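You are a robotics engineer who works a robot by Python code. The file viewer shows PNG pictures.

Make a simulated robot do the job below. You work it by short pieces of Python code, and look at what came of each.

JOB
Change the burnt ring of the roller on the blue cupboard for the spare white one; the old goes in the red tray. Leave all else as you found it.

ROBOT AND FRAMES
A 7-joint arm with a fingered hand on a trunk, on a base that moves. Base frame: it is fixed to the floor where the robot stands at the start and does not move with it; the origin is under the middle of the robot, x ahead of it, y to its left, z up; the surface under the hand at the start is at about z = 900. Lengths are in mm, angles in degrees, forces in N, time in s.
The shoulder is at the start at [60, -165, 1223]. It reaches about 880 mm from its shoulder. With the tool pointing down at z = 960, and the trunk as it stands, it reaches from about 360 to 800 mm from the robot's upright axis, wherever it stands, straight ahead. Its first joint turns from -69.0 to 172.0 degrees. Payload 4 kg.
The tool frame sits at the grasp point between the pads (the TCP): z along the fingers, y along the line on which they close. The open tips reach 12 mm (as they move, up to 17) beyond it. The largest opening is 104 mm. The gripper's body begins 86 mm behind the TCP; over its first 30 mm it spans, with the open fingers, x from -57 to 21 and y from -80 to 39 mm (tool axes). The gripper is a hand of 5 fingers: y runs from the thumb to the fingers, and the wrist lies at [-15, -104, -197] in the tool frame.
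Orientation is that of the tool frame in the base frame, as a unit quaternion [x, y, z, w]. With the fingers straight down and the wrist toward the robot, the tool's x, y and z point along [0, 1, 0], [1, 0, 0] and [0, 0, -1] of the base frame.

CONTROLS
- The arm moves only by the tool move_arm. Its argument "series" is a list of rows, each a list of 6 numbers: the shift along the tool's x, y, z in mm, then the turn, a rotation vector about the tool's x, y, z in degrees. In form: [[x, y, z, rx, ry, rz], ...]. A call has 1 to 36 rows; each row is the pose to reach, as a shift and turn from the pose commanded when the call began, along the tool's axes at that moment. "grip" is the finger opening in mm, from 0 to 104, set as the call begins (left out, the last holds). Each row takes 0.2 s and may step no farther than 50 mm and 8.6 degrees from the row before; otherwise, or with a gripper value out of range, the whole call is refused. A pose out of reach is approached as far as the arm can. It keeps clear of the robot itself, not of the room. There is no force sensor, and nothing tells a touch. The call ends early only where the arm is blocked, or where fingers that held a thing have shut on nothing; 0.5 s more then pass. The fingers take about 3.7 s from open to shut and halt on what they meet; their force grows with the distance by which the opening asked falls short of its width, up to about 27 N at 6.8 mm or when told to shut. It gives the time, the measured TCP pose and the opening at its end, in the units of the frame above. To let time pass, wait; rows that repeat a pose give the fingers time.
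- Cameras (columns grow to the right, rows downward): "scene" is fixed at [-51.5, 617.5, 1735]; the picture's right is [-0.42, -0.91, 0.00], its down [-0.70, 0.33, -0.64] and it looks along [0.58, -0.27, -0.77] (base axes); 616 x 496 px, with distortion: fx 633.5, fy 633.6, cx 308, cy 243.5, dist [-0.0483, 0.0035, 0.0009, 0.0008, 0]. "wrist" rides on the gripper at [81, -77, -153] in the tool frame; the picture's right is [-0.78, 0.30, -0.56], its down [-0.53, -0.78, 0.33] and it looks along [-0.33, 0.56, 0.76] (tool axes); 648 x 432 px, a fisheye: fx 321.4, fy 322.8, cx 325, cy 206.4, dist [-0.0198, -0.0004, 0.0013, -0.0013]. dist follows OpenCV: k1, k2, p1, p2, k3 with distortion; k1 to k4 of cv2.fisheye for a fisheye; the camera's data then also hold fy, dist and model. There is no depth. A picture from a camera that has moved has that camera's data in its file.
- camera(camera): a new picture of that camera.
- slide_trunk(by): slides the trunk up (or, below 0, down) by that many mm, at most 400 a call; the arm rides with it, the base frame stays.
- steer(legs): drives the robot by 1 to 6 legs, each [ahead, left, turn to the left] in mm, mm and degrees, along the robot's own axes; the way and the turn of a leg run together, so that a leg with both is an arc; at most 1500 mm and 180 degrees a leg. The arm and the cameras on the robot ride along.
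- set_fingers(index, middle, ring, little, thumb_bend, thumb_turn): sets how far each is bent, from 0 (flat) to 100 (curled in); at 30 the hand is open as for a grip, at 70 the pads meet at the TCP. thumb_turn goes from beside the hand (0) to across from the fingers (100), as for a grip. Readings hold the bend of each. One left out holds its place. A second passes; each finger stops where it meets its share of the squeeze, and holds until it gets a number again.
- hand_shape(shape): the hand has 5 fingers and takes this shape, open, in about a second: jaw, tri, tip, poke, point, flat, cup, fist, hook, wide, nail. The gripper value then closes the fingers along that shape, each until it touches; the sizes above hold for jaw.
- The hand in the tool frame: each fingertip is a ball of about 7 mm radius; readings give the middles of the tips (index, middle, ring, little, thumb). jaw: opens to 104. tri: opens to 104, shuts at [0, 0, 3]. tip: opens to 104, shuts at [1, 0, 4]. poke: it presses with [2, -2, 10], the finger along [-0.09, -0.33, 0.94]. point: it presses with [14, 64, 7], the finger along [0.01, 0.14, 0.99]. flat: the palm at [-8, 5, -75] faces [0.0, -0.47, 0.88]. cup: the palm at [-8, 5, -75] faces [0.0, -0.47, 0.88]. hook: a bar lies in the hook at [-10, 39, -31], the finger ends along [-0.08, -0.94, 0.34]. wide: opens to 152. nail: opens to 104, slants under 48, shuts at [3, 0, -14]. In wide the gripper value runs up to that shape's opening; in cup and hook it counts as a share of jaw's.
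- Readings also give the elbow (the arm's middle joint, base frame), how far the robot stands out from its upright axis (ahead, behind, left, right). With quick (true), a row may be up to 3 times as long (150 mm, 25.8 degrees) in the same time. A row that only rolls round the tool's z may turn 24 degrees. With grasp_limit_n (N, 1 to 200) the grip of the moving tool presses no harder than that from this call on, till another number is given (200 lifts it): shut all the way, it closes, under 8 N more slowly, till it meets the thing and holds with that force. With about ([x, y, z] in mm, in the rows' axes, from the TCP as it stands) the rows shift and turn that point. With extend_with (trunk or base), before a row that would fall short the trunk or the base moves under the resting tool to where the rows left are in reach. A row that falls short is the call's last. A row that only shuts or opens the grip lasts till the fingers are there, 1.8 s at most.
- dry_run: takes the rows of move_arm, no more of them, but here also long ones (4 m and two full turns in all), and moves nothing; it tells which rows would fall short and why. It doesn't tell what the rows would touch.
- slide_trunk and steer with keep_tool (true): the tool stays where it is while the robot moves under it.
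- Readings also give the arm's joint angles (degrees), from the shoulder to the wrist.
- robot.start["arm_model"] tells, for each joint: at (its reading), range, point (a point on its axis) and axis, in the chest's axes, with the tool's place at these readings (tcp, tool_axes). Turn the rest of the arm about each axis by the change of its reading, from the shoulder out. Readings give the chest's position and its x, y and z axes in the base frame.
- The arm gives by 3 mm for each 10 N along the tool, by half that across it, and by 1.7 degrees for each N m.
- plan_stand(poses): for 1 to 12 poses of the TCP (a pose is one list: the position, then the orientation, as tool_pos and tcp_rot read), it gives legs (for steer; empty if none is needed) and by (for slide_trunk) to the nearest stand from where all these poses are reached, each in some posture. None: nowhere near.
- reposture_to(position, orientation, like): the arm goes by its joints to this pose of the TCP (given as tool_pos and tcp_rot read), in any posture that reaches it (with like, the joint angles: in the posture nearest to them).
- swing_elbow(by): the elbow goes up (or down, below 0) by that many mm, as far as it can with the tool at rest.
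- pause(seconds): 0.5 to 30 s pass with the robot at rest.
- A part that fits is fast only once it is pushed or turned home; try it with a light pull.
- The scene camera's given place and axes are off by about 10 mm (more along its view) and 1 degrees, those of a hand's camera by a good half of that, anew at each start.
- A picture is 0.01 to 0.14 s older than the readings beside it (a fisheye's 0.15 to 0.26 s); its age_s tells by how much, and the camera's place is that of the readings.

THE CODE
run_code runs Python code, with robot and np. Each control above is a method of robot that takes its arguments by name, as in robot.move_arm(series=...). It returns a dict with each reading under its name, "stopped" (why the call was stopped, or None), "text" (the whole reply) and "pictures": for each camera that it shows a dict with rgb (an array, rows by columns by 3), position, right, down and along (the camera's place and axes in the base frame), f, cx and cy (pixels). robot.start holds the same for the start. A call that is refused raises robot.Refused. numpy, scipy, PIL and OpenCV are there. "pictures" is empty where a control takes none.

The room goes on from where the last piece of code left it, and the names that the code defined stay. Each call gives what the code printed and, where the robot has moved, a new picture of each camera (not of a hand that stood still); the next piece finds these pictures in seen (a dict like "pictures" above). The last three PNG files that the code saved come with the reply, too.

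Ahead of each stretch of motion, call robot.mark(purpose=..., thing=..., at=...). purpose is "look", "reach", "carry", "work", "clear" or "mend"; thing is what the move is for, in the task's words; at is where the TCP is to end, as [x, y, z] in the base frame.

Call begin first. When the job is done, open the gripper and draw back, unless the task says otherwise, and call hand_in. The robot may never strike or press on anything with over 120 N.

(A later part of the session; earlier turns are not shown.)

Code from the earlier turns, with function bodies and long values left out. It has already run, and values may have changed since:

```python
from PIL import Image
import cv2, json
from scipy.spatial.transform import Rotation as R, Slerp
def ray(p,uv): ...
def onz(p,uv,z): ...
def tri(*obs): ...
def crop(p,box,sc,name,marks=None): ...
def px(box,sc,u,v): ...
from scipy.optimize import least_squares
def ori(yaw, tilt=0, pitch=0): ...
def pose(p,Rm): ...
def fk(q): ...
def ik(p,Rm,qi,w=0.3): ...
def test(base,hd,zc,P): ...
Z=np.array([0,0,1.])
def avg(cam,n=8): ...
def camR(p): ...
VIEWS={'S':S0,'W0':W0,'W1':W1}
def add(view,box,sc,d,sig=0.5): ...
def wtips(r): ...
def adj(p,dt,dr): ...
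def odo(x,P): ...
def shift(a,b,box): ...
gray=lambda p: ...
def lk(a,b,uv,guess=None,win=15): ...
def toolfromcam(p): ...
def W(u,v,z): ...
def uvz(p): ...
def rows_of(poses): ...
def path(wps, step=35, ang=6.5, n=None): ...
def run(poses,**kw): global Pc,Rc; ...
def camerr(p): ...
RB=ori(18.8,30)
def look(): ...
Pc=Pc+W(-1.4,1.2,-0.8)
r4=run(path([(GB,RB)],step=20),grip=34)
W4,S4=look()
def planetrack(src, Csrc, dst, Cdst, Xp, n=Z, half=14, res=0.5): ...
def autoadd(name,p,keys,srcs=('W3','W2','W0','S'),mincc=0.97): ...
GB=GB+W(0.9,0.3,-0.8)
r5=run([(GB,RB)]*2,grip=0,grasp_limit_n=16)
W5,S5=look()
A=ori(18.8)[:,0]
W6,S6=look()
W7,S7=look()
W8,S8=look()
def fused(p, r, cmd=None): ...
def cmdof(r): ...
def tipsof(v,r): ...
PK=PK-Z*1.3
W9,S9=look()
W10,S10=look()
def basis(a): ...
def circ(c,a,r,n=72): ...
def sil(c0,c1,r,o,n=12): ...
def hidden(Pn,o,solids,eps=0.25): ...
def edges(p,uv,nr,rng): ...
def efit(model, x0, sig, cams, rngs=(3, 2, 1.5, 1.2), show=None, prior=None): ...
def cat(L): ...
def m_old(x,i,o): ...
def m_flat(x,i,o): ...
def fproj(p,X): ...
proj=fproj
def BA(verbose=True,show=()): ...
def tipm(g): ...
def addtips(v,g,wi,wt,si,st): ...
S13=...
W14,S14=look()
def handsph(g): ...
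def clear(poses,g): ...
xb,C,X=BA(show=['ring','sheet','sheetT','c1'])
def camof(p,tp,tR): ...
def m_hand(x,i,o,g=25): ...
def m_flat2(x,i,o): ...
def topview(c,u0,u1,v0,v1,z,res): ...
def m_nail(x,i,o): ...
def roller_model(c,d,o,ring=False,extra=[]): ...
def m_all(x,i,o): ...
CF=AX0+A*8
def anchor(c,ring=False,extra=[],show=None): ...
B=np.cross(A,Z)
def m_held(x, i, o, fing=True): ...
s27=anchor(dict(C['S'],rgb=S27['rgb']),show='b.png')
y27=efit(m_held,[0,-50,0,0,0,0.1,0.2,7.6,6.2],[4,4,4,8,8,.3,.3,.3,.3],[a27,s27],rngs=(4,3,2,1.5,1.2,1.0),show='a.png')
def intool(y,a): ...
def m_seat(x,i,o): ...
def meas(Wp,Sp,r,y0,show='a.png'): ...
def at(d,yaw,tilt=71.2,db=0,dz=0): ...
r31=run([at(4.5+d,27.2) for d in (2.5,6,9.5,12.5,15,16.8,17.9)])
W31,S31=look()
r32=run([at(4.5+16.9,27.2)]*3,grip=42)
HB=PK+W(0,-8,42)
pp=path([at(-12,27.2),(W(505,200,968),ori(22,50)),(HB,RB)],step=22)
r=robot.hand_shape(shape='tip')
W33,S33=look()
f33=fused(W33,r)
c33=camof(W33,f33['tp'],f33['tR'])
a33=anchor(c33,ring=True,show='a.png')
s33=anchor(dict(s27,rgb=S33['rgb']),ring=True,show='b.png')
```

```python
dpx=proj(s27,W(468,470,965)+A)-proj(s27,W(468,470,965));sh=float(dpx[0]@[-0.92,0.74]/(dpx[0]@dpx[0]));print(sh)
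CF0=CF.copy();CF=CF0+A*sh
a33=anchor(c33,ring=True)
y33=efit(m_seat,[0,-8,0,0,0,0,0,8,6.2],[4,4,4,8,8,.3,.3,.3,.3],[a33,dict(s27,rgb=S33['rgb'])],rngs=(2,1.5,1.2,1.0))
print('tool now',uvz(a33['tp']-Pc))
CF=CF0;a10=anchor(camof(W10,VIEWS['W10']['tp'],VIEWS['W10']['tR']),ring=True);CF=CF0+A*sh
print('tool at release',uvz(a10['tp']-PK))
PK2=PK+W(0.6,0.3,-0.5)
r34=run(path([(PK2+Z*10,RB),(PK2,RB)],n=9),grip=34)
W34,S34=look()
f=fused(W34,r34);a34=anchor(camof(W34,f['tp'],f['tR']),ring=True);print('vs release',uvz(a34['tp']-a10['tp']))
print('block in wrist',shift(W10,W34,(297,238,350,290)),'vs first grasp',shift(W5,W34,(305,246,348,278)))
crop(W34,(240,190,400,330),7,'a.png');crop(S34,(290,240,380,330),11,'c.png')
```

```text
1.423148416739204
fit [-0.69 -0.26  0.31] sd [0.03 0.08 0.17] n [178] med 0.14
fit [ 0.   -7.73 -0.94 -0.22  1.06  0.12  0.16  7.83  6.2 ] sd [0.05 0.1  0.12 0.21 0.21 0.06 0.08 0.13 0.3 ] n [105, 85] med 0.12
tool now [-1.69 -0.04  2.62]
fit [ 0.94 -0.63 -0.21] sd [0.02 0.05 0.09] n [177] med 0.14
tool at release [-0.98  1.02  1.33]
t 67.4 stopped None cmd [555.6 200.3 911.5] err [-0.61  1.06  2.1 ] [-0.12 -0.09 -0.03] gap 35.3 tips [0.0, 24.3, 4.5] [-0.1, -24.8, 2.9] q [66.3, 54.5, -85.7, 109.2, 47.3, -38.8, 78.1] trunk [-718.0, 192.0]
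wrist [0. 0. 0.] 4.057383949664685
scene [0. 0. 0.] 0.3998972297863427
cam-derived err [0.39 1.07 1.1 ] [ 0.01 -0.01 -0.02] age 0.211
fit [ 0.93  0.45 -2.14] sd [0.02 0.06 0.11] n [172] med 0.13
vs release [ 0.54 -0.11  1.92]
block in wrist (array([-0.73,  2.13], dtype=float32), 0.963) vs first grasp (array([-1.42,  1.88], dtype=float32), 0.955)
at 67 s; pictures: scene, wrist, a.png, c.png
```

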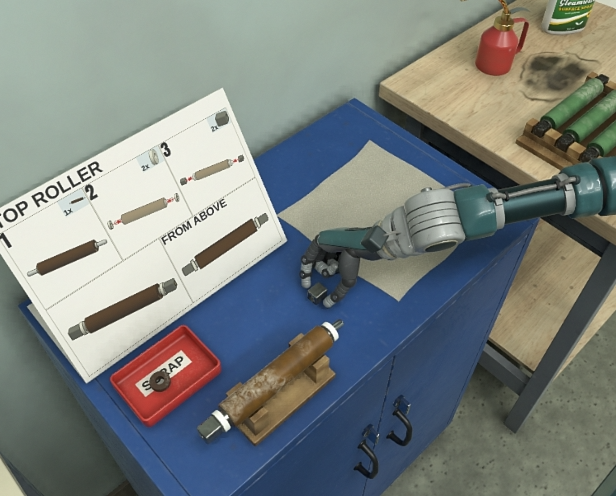

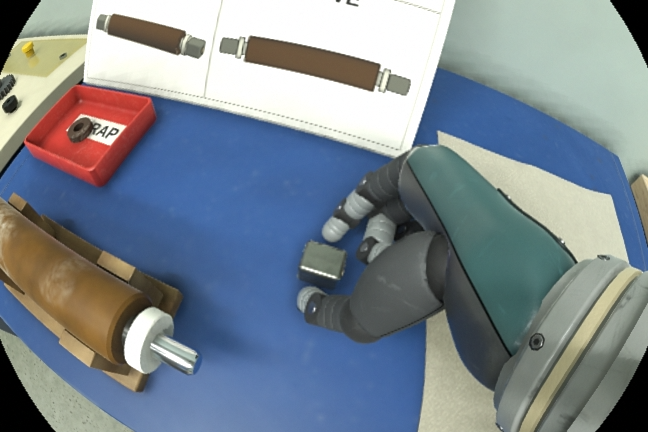

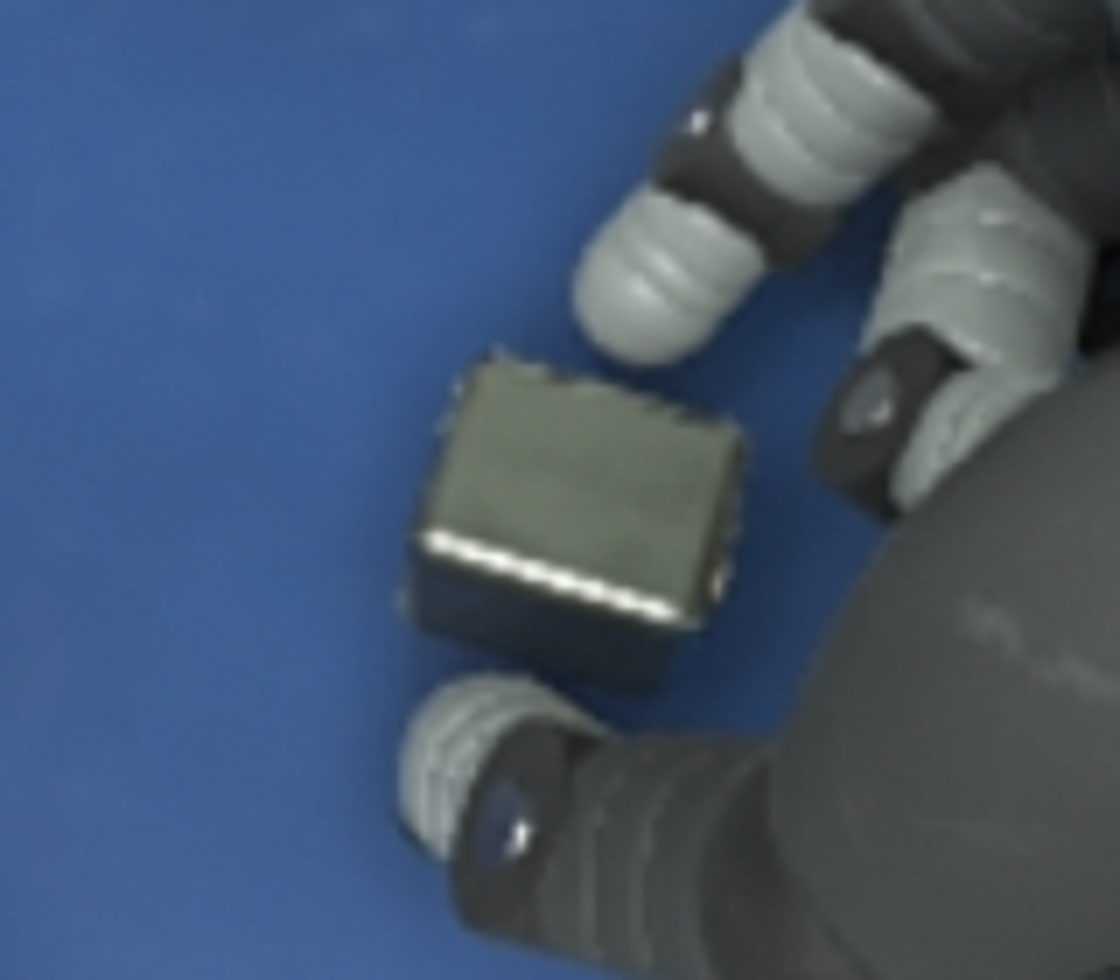

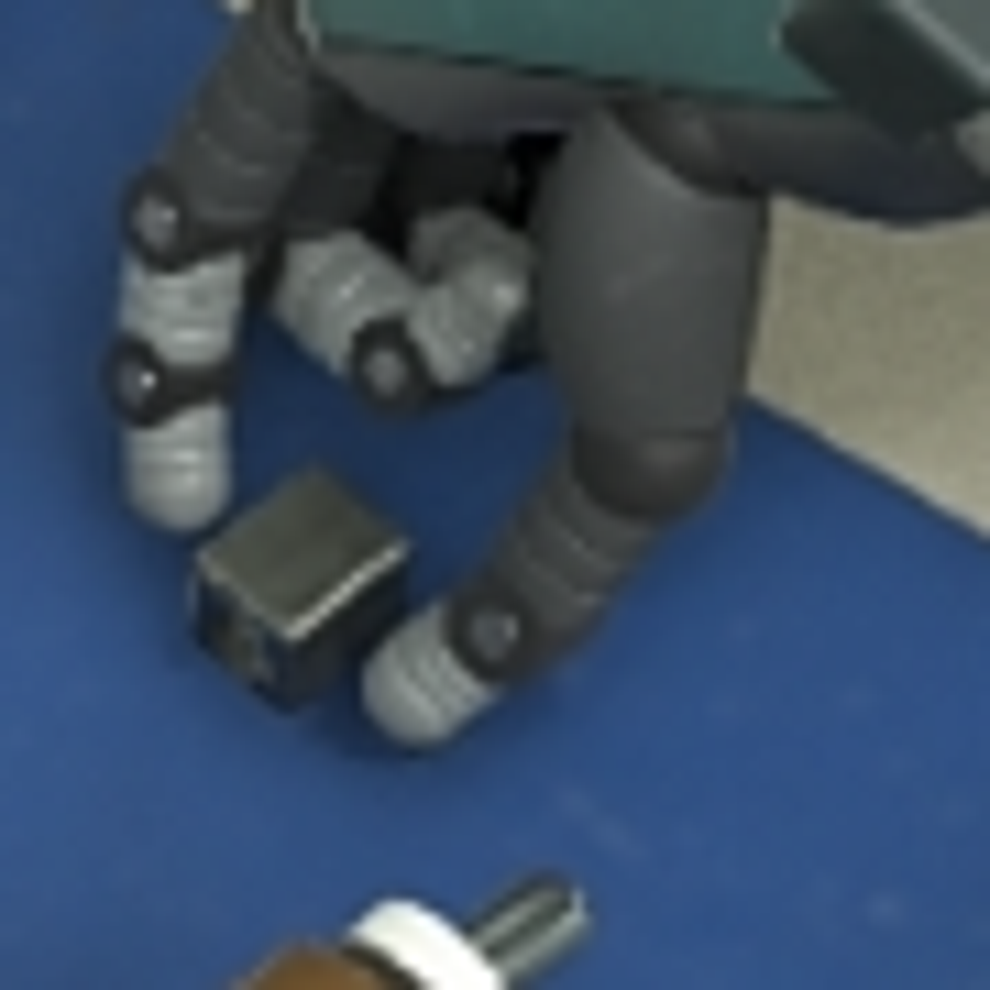

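```python
PK3=PK2+W(-1.0,0,-0.6)
r35=run([(PK3,RB)]*5,grip=0,grasp_limit_n=16)
W35,S35=look();print(shift(W9,W35,(305,240,345,275)))
assert 12<r35['finger_gap']<21
PB=GB-A*(29-sh)+W(0.2,0,-0.5)
robot.mark(purpose='carry',thing='end block back to the axle',at=PB.tolist())
r36=run(path([(PK3+W(-1,0,16),RB),(W(520,202,953),RB),(PB-A*3,RB),(PB,RB)],step=17))
W36,S36=look()
print('block in hand',shift(W7,W36,(305,240,345,275)),'roller',shift(W7,W36,(205,200,240,262)),'axle',shift(W7,W36,(268,232,296,264)))
print('scene block',shift(S7,S36,(342,300,365,325)),'expected',proj(s27,W(471,210,965)+A*sh)-proj(s27,W(471,210,965)))
crop(W36,(190,190,380,330),6,'a.png')
crop(S36,(305,265,395,355),11,'c.png')
```

```text
t 68.9 stopped None cmd [554.6 200.3 910.9] err [-0.87 -0.22  0.7 ] [-0.13 -0.14 -0.01] gap 18.8 tips [1.7, 14.2, 4.3] [0.9, -16.0, 3.0] q [66.1, 54.7, -85.7, 109.4, 47.0, -38.8, 78.3] trunk [-718.0, 192.0]
wrist [0. 0. 0.] 1.417380520309404
scene [0. 0. 0.] 0.4005310885351208
cam-derived err [ 0.79 -0.27  0.23] [-0.04 -0.04  0.03] age 0.189
(array([-1.1 ,  0.53], dtype=float32), 0.974)
t 71.2 stopped None cmd [472.51 210.24 959.82] err [-1.14  0.1   1.48] [-0.13 -0.14 -0.01] gap 16.6 tips [-0.5, 13.5, 3.3] [0.2, -16.0, 3.3] q [66.4, 62.4, -83.2, 129.0, 41.9, -48.8, 88.3] trunk [-718.0, 192.0]
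wrist [0. 0. 0.] 1.4928757525529646
scene [0. 0. 0.] 0.4005954562910208
cam-derived err [-0.83  1.25  2.9 ] [-0.05 -0.06 -0.08] age 0.213
block in hand (array([-0.23,  0.22], dtype=float32), 0.972) roller (array([-1.39, -1.87], dtype=float32), 0.855) axle (array([-0.2 , -1.79], dtype=float32), 0.987)
scene block (array([-0.03,  0.8 ], dtype=float32), 0.984) expected [[-0.71  0.58]]
at 71 s; pictures: scene, wrist, a.png, c.png
```

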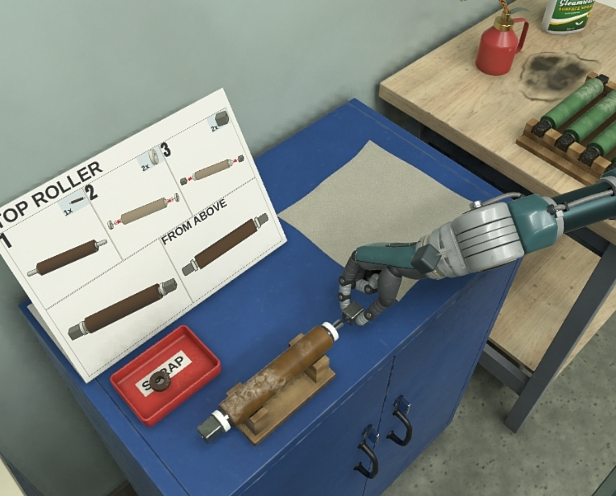

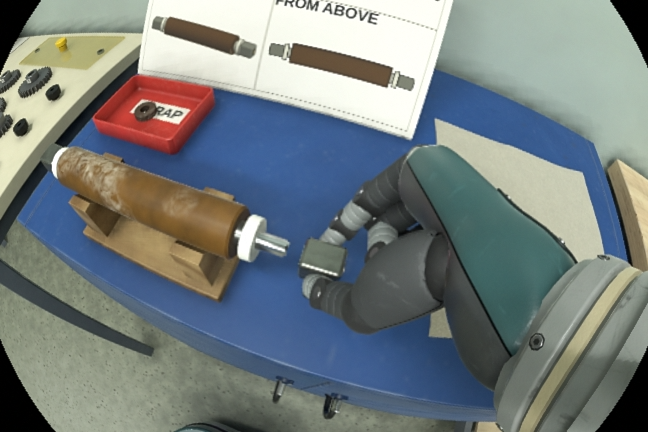

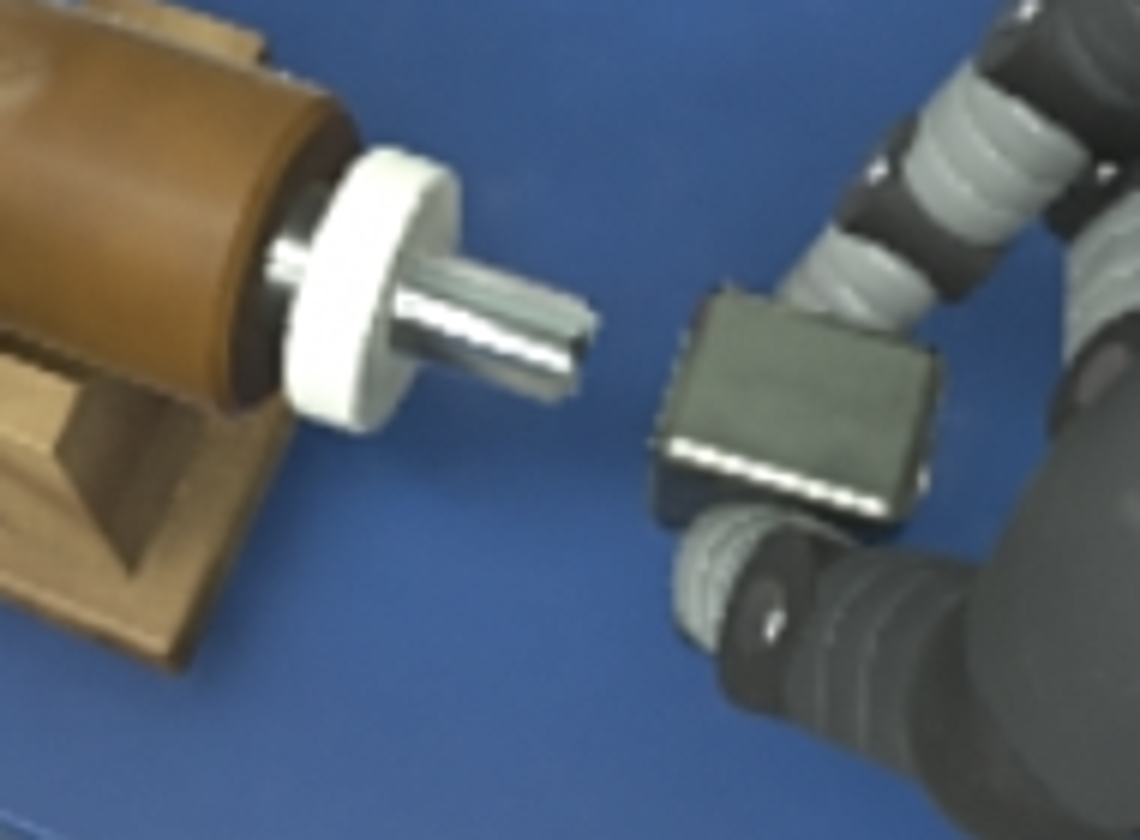

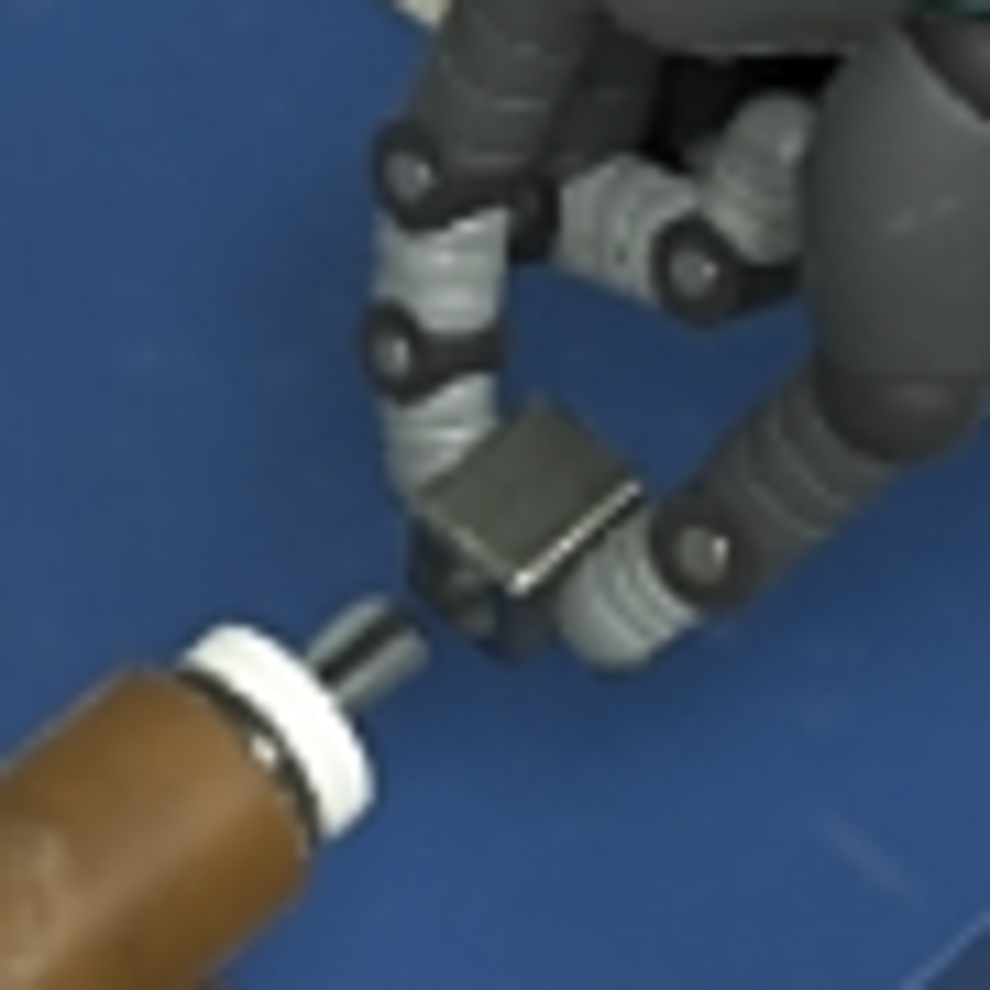

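```python
c7=C['W7']
def poly(P):
    m=np.zeros((432,648),np.uint8);cv2.fillPoly(m,[np.array(P,np.int32)],255);return m
sn=np.cross(X['sheetT']-X['sheet'],X['sheetL']-X['sheet']);sn/=np.linalg.norm(sn)
F2=[];F3=[]
for uv in cv2.goodFeaturesToTrack(gray(W7),25,0.03,10,mask=poly([(150,8),(435,8),(408,125),(146,70)])).reshape(-1,2):
    o,d=ray(c7,uv);F2.append(uv);F3.append(o+d*((X['sheet']-o)@sn)/(d@sn))
for k in ('c1','c2','c4','cr1','cr2','l2','l3','k1','sheet'): F2.append(proj(c7,X[k])[0]);F3.append(X[k])
for uv,z in ((px((190,190),6,125,580),909.5),(px((190,190),6,42,460),953),((68,205),953),((90,212),953),((99,234),909.5),((282,395),740),((331,412),740),((20,219),899),((170,152),901),((212,90),922)):
    F2.append(np.array(uv,float));F3.append(onz(c7,uv,z))
F2=np.array(F2);F3=np.array(F3)
def relpose(Wp,guess):
    mk=lambda x:camof(Wp,c7['tp']+B*x[0]+A*x[1]+Z*x[2],R.from_rotvec(np.radians(x[3:])).as_matrix()@c7['tR'])
    x=np.r_[guess,0,0,0.];uv=lk(W7,Wp,F2,proj(mk(x),F3),win=11)
    o=least_squares(lambda x:(proj(mk(x),F3)-uv).ravel()/0.2,x,loss='cauchy')
    print('rel to W7',o.x,'sd',np.sqrt(np.diag(np.linalg.inv(o.jac.T@o.jac)))[:3],'med',round(np.median(abs(o.fun))*.2,2));return o.x
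e5=relpose(W5,[0,29,0]);e6=relpose(W6,[0,18.5,0]);e36=relpose(W36,[0,1.4,0])
Image.fromarray(np.hstack([np.array(Image.fromarray(p['rgb']).crop((292,228,356,292)).resize((640,640),Image.BICUBIC)) for p in (W7,W36)])).save('a.png')
```

```text
rel to W7 [ 0.12 28.54 -0.08  0.04 -0.09 -0.  ] sd [0.11 0.14 0.44] med 0.12
rel to W7 [ 0.18 17.77  0.31  0.05 -0.03 -0.02] sd [0.09 0.12 0.22] med 0.08
rel to W7 [-1.22  0.84  0.64 -0.31 -0.18  0.19] sd [0.09 0.09 0.14] med 0.07
at 71 s; pictures: a.png
```

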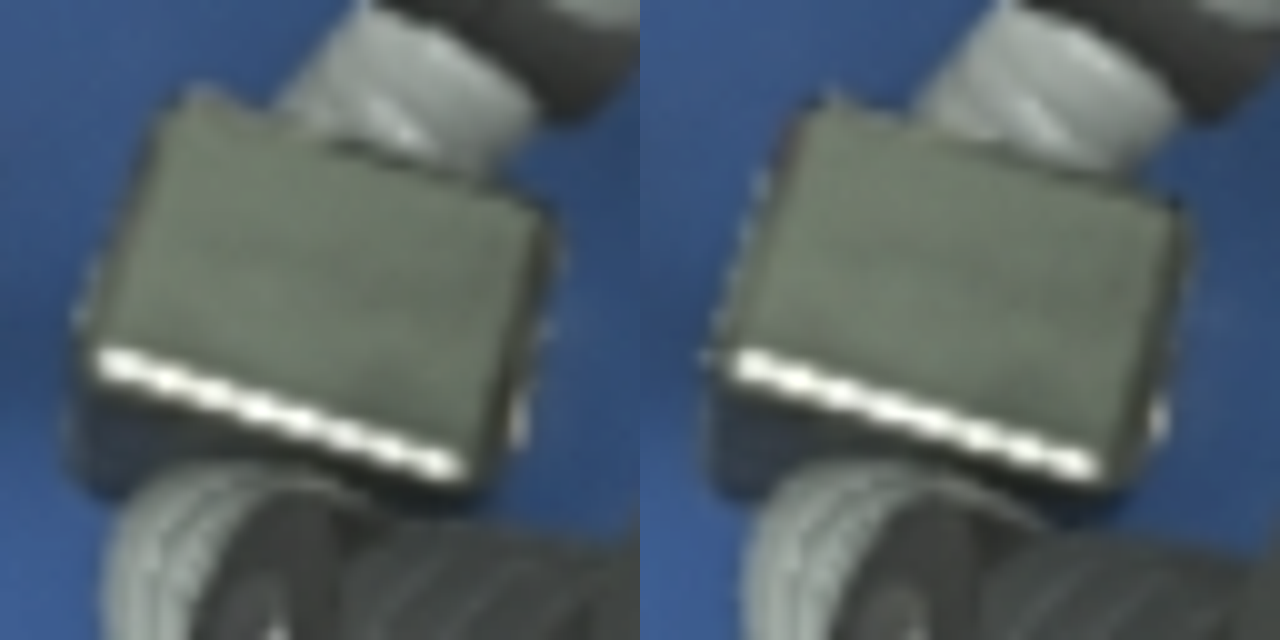

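```python
P3=PB+B*1.4-Z*0.15+A*7
robot.mark(purpose='work',thing='end block: push it onto the axle',at=(P3+A*22).tolist())
r37=run(path([(P3,RB)],n=4))
W37,S37=look();e37=relpose(W37,[0.1,7.8,0.4]);print('in hand',shift(W7,W37,(305,240,345,275)))
if abs(e37[0]-0.2)<0.8 and abs(e37[2]-0.4)<0.9:
    P4=P3+B*(0.2-e37[0])*0.8+Z*(0.4-e37[2])*0.7
    r38=run([(P4+A*d,RB) for d in (1.5,3.5,6,8.5,10)])
    W38,S38=look();e38=relpose(W38,[0.1,e37[1]+10+(np.array(r38['tool_pos'])-Pc)@A,0.4]);print('in hand',shift(W7,W38,(305,240,345,275)),'roller',shift(S33,S38,(195,405,235,445)))
    crop(W38,(200,190,380,330),6,'a.png')
```

```text
t 72.5 stopped None cmd [473.81 217.26 959.67] err [-1.57 -1.95  2.13] [-0.13 -0.14 -0.01] gap 16.6 tips [-0.5, 13.5, 3.3] [0.2, -16.0, 3.3] q [66.3, 61.0, -83.0, 128.7, 41.3, -49.7, 89.1] trunk [-718.0, 192.0]
wrist [0. 0. 0.] 0.9626182413123
scene [0. 0. 0.] 0.3992901000209468
cam-derived err [-0.51 -0.67  1.17] [-0.03 -0.15 -0.02] age 0.208
rel to W7 [ 0.5   7.58  0.06 -0.27 -0.22  0.22] sd [0.12 0.16 0.29] med 0.13
in hand (array([-0.24,  0.24], dtype=float32), 0.975)
t 74.3 stopped None cmd [473.43 227.25 959.9 ] err [ 0.43 -0.17  2.2 ] [-0.12 -0.09 -0.03] gap 16.5 tips [-0.5, 13.5, 3.3] [0.2, -16.0, 3.3] q [67.5, 59.2, -84.4, 128.7, 40.2, -50.7, 91.0] trunk [-718.0, 192.0]
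wrist [0. 0. 0.] 0.9137719573997867
scene [0. 0. 0.] 0.3997455837173579
cam-derived err [ 0.02 -0.06  1.63] [ 0.01 -0.17 -0.09] age 0.201
rel to W7 [ 0.03 17.31  1.01 -0.34 -0.11  0.22] sd [0.11 0.15 0.24] med 0.1
in hand (array([-0.34,  0.19], dtype=float32), 0.97) roller (array([-0.03, -0.01], dtype=float32), 1.0)
at 74 s; pictures: scene, wrist, a.png
```

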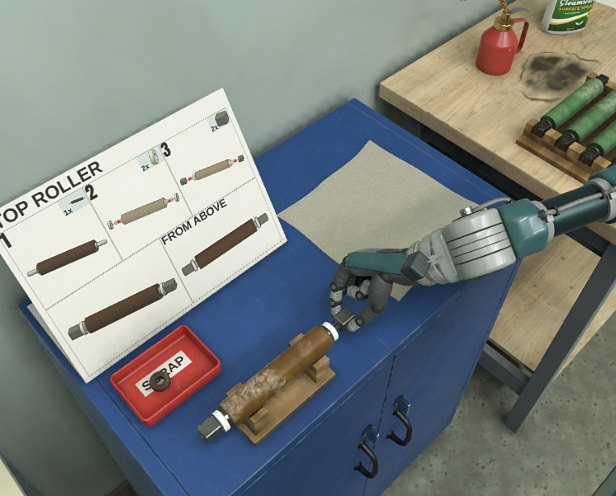

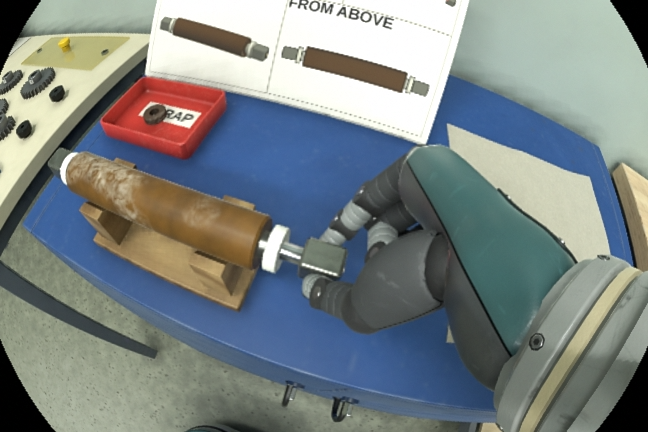

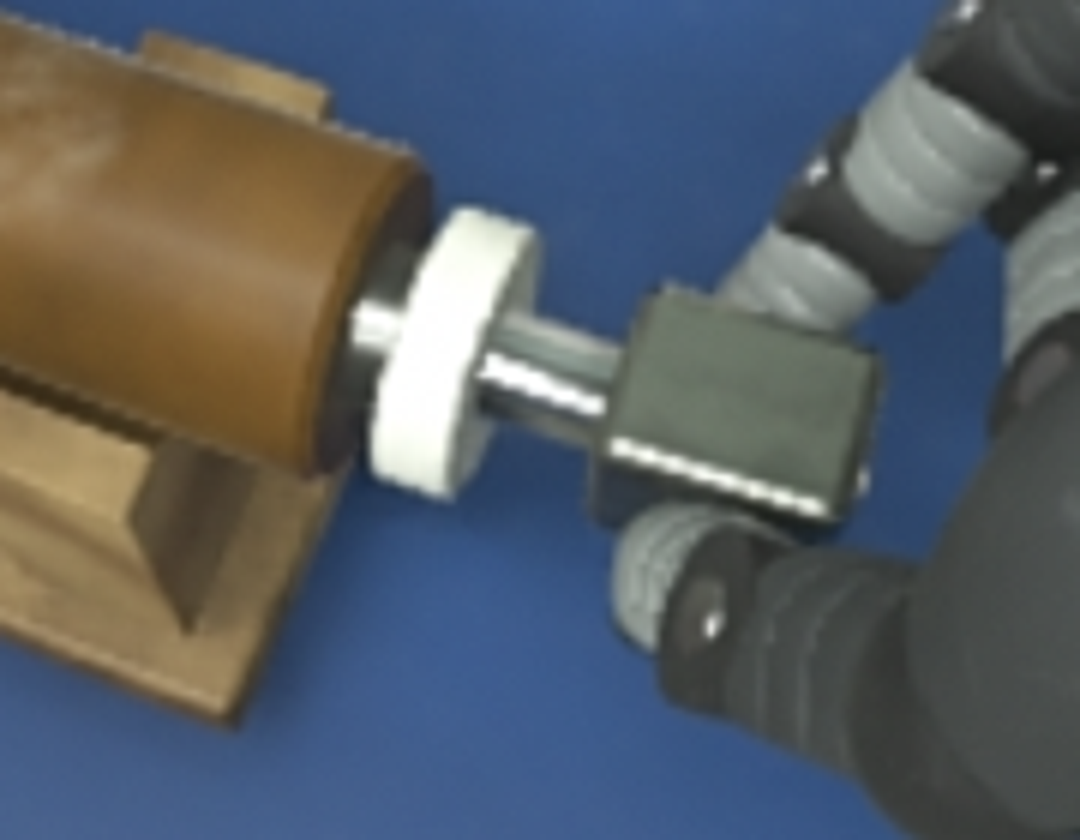

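```python
P5=Pc-Z*0.3
r39=run([(P5+A*d,RB) for d in (2.5,5.5,8.5,11,13,14.6)])
W39,S39=look();e39=relpose(W39,[0.1,30,0.6])
print('in hand',shift(W7,W39,(310,243,345,275)),'roller',shift(S33,S39,(195,405,235,445)))
Image.fromarray(np.vstack([np.array(Image.fromarray(p['rgb']).crop((250,215,370,295)).resize((960,640),Image.BICUBIC)) for p in (W5,W39)])).save('a.png')
print('block vs start',shift(W5,W39,(312,248,350,278)),'roller end vs start',shift(W5,W39,(262,215,284,280)))
```

```text
t 76.4 stopped None cmd [473.23 241.85 959.6 ] err [-0.13 -1.27  0.6 ] [-0.11 -0.12 -0.1 ] gap 16.5 tips [-0.5, 13.5, 3.3] [1.3, -16.2, 3.1] q [66.9, 56.8, -84.0, 128.7, 38.5, -52.7, 92.8] trunk [-718.0, 192.0]
wrist [0. 0. 0.] 2.486283174249352
scene [0. 0. 0.] 0.4000183284457478
cam-derived err [-0.76  0.41 -0.53] [ 0.11 -0.03  0.01] age 0.208
rel to W7 [-0.03 32.47 -0.87 -0.22 -0.29  0.29] sd [0.13 0.2  0.37] med 0.13
in hand (array([ 1.74, -0.11], dtype=float32), 0.921) roller (array([-0.  ,  0.02], dtype=float32), 0.999)
block vs start (array([ 0.65, -1.62], dtype=float32), 0.863) roller end vs start (array([4.64, 0.7 ], dtype=float32), 0.918)
at 77 s; pictures: scene, wrist, a.png
```

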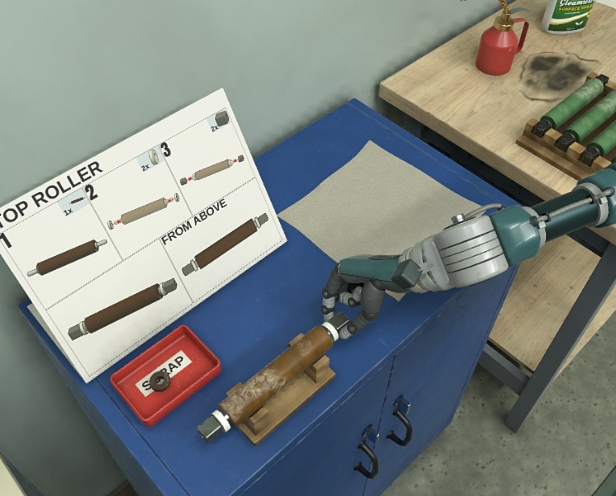

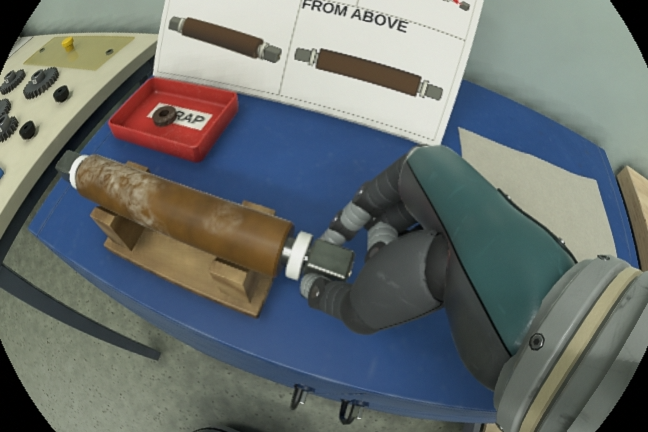

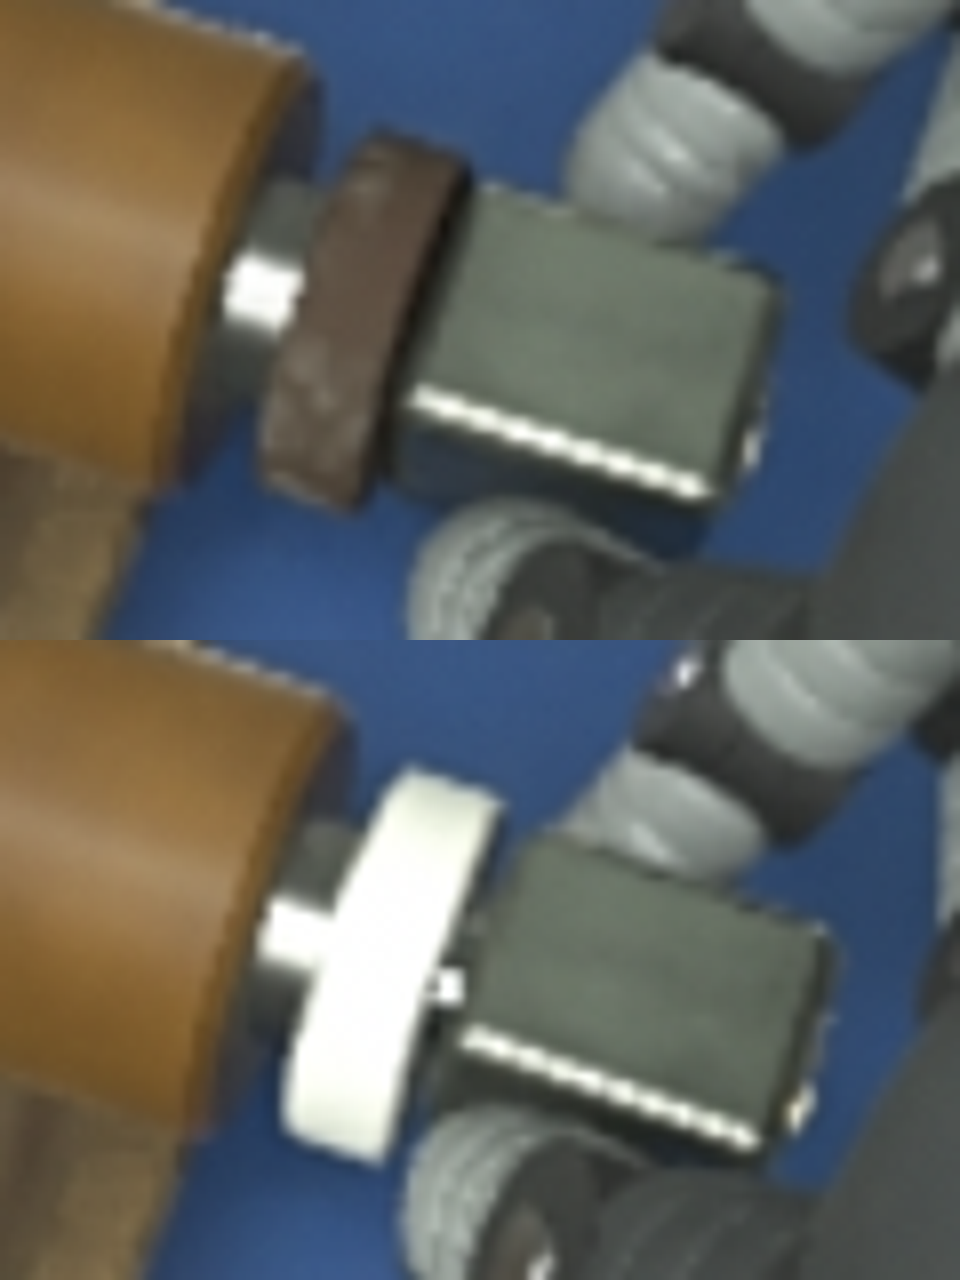

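```python
def unrolled(c,cf,v0,v1,dz,du0=-22,du1=22,res=0.1):
    aa=np.arange(v1,v0,-res);bb=np.arange(du1,du0,-res);G=cf+bb[:,None,None]*B+aa[None,:,None]*A+dz*Z
    m=proj(c,G.reshape(-1,3)).reshape(len(bb),len(aa),2).astype(np.float32);return cv2.remap(c['rgb'],m[...,0],m[...,1],cv2.INTER_CUBIC)
def anch2(Wp,r,cf):
    global CF
    keep=CF;CF=cf;f=fused(Wp,r);a=anchor(camof(Wp,f['tp'],f['tR']),ring=True,extra=[('cyl',cf-A*8,cf-A*35,15)]);CF=keep;return a
a4=anch2(W4,r4,CF0);a5=anch2(W5,r5,CF0);a39=anch2(W39,r39,CF)
def hl(c,cf):
    # ends of the bright near top edge of the block, along the axle from the collar face
    im=unrolled(c,cf,-40,-6,9.5,-11.5,-7.5).astype(float).mean(2).max(0);aa=np.arange(-6,-40,-0.1)
    k=np.where((im>(np.median(im[80:220])+100)/2)&(aa<-8.6))[0];return aa[k[0]].round(1),aa[k[-1]].round(1)
L=[(a4,CF0),(a5,CF0),(a39,CF),(dict(s27,rgb=S4['rgb']),CF0),(dict(s27,rgb=S5['rgb']),CF0),(dict(s27,rgb=S39['rgb']),CF)]
for c,cf in L: print(hl(c,cf))
ims=[unrolled(c,cf,-42,14,9.5,-20,20) for c,cf in L]
for im in ims:
    for x_ in (90,140,220,460): im[::4,x_]=(255,0,255)
Image.fromarray(np.hstack([np.vstack(ims[:3]),np.vstack(ims[3:])])).save('a.png')
crop(W14,(40,210,220,432),5,'b.png')
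crop(W8,(210,20,420,110),6,'c.png')
```

```text
fit [ 0.4   1.03 -1.34] sd [0.26 0.12 0.53] n [136] med 0.21
fit [ 1.15  0.56 -0.55] sd [0.2  0.1  0.45] n [136] med 0.15
fit [ 0.87 -0.35 -0.63] sd [0.21 0.09 0.48] n [132] med 0.19
(np.float64(-10.7), np.float64(-32.1))
(np.float64(-10.9), np.float64(-32.3))
(np.float64(-11.4), np.float64(-33.0))
(np.float64(-10.0), np.float64(-31.2))
(np.float64(-9.9), np.float64(-30.9))
(np.float64(-8.7), np.float64(-30.3))
at 77 s; pictures: a.png, b.png, c.png
```

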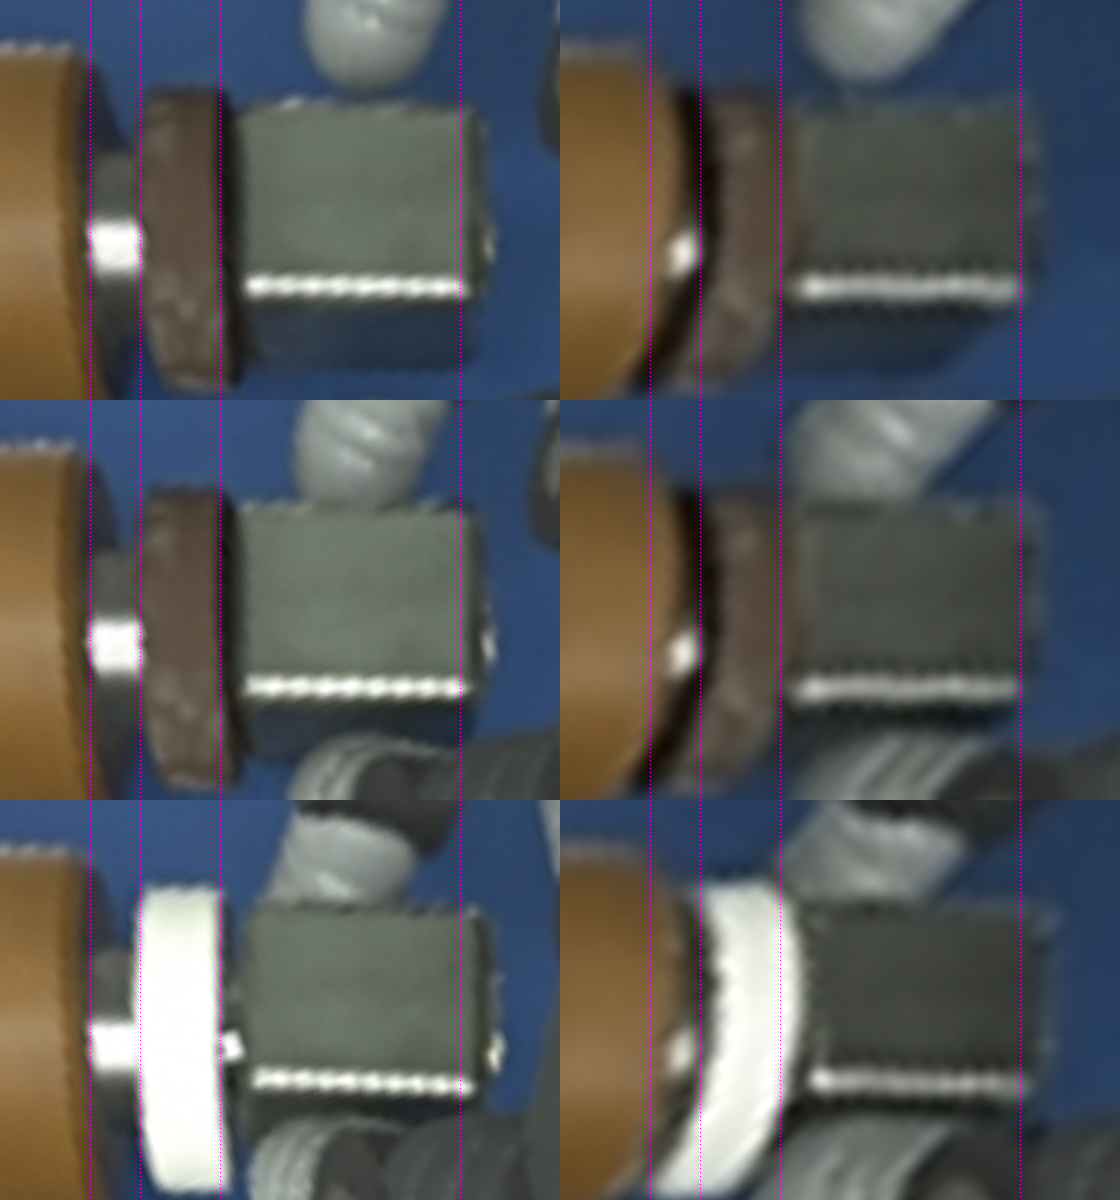

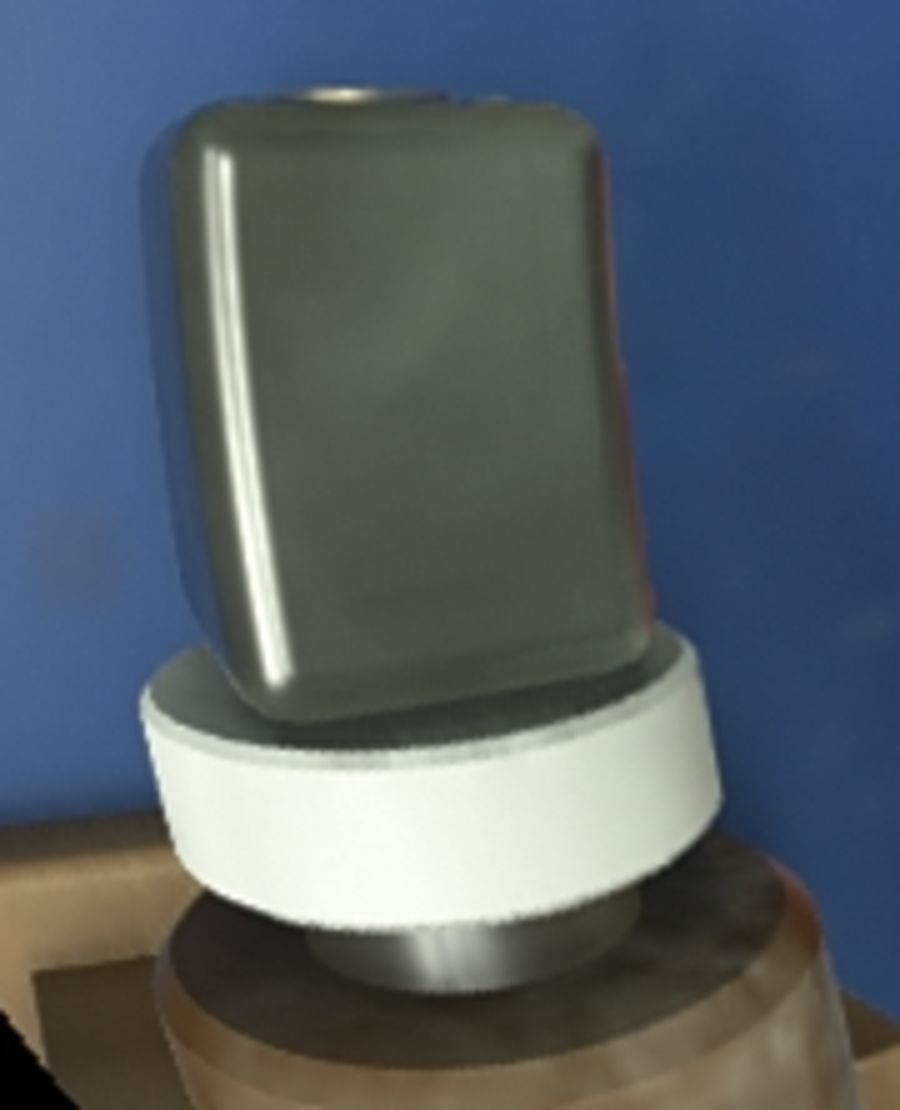

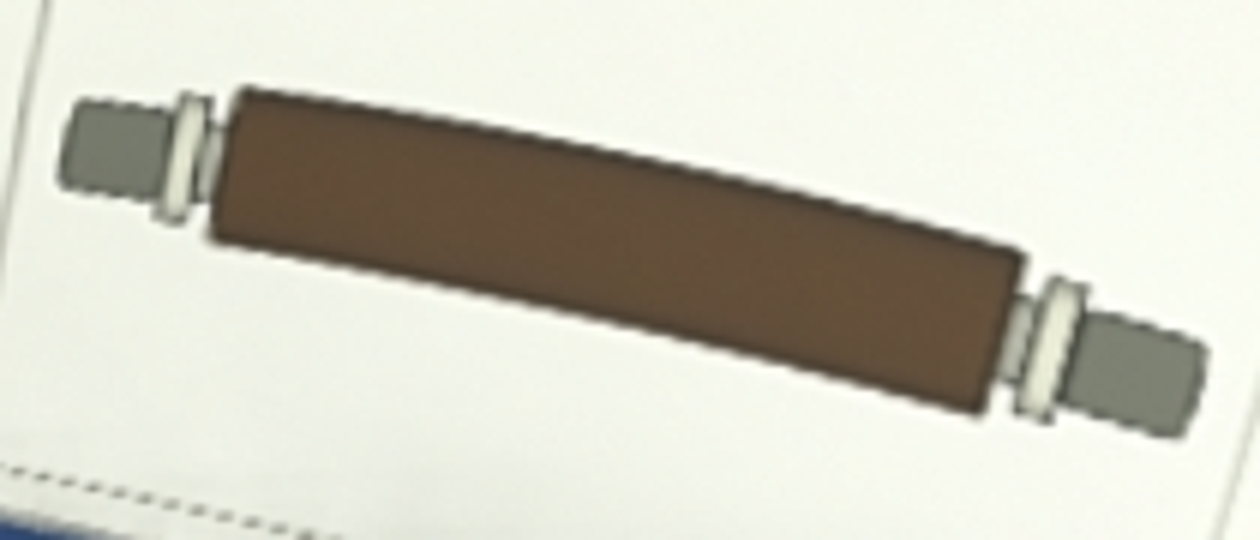

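```python
P6=Pc.copy()
robot.mark(purpose='work',thing='end block: press it home',at=(P6-A*24).tolist())
r40=run([(P6,RB)],grip=33)
W40,S40=look();a40=anch2(W40,r40,CF);print('released',hl(a40,CF))
P7=P6-A*29+Z*0.3
r41=run(path([(P7,RB)],n=4))
W41,S41=look();a41=anch2(W41,r41,CF);print('from behind',hl(a41,CF),'roller',shift(S33,S41,(195,405,235,445)))
for t in tipm(0):
    q=a41['tp']+a41['tR']@t-CF;print(q@B,q@A,q[2])
L=[(a4,CF0),(a40,CF),(a41,CF),(dict(s27,rgb=S4['rgb']),CF0),(dict(s27,rgb=S40['rgb']),CF),(dict(s27,rgb=S41['rgb']),CF)]
def sheet6(L):
    ims=[unrolled(c,cf,-42,14,9.5,-20,20) for c,cf in L]
    for im in ims:
        for x_ in (90,140,220,460): im[::4,x_]=(255,0,255)
    Image.fromarray(np.hstack([np.vstack(ims[:3]),np.vstack(ims[3:])])).save('a.png')
sheet6(L)
```

```text
t 79.0 stopped None cmd [473.23 241.85 959.6 ] err [-0.2  -0.51  0.7 ] [-0.13 -0.14 -0.01] gap 32.6 tips [0.8, 24.0, 4.1] [-0.3, -23.8, 2.2] q [66.9, 56.6, -84.0, 128.6, 38.4, -52.8, 92.9] trunk [-718.0, 192.0]
wrist [0. 0. 0.] 3.662196597317482
scene [0. 0. 0.] 0.40066746089931576
cam-derived err [-1.73  1.02 -0.81] [-0.01 -0.11  0.01] age 0.216
fit [ 0.5   0.34 -0.86] sd [0.2  0.09 0.44] n [132] med 0.18
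released (np.float64(-12.2), np.float64(-33.4))
t 80.2 stopped None cmd [473.63 212.85 959.9 ] err [-0.73 -0.39  2.  ] [-0.12 -0.09 -0.03] gap 33.1 tips [0.8, 24.0, 4.1] [-0.3, -23.8, 2.2] q [66.9, 61.7, -83.7, 128.7, 41.7, -48.9, 88.7] trunk [-718.0, 192.0]
wrist [0. 0. 0.] 0.8338465458771529
scene [0. 0. 0.] 0.40025179793324955
cam-derived err [-0.9   0.84  0.57] [ 0.09 -0.08  0.04] age 0.195
fit [ 0.21  0.45 -0.34] sd [0.17 0.15 0.41] n [132] med 0.19
from behind (np.float64(-12.3), np.float64(-33.8)) roller (array([-0.  ,  0.03], dtype=float32), 1.0)
7.505510330912964 -47.19476569627017 -0.6160033585969131
-7.494911463810873 -47.63031505833645 0.7432768676909518
at 80 s; pictures: scene, wrist, a.png
```

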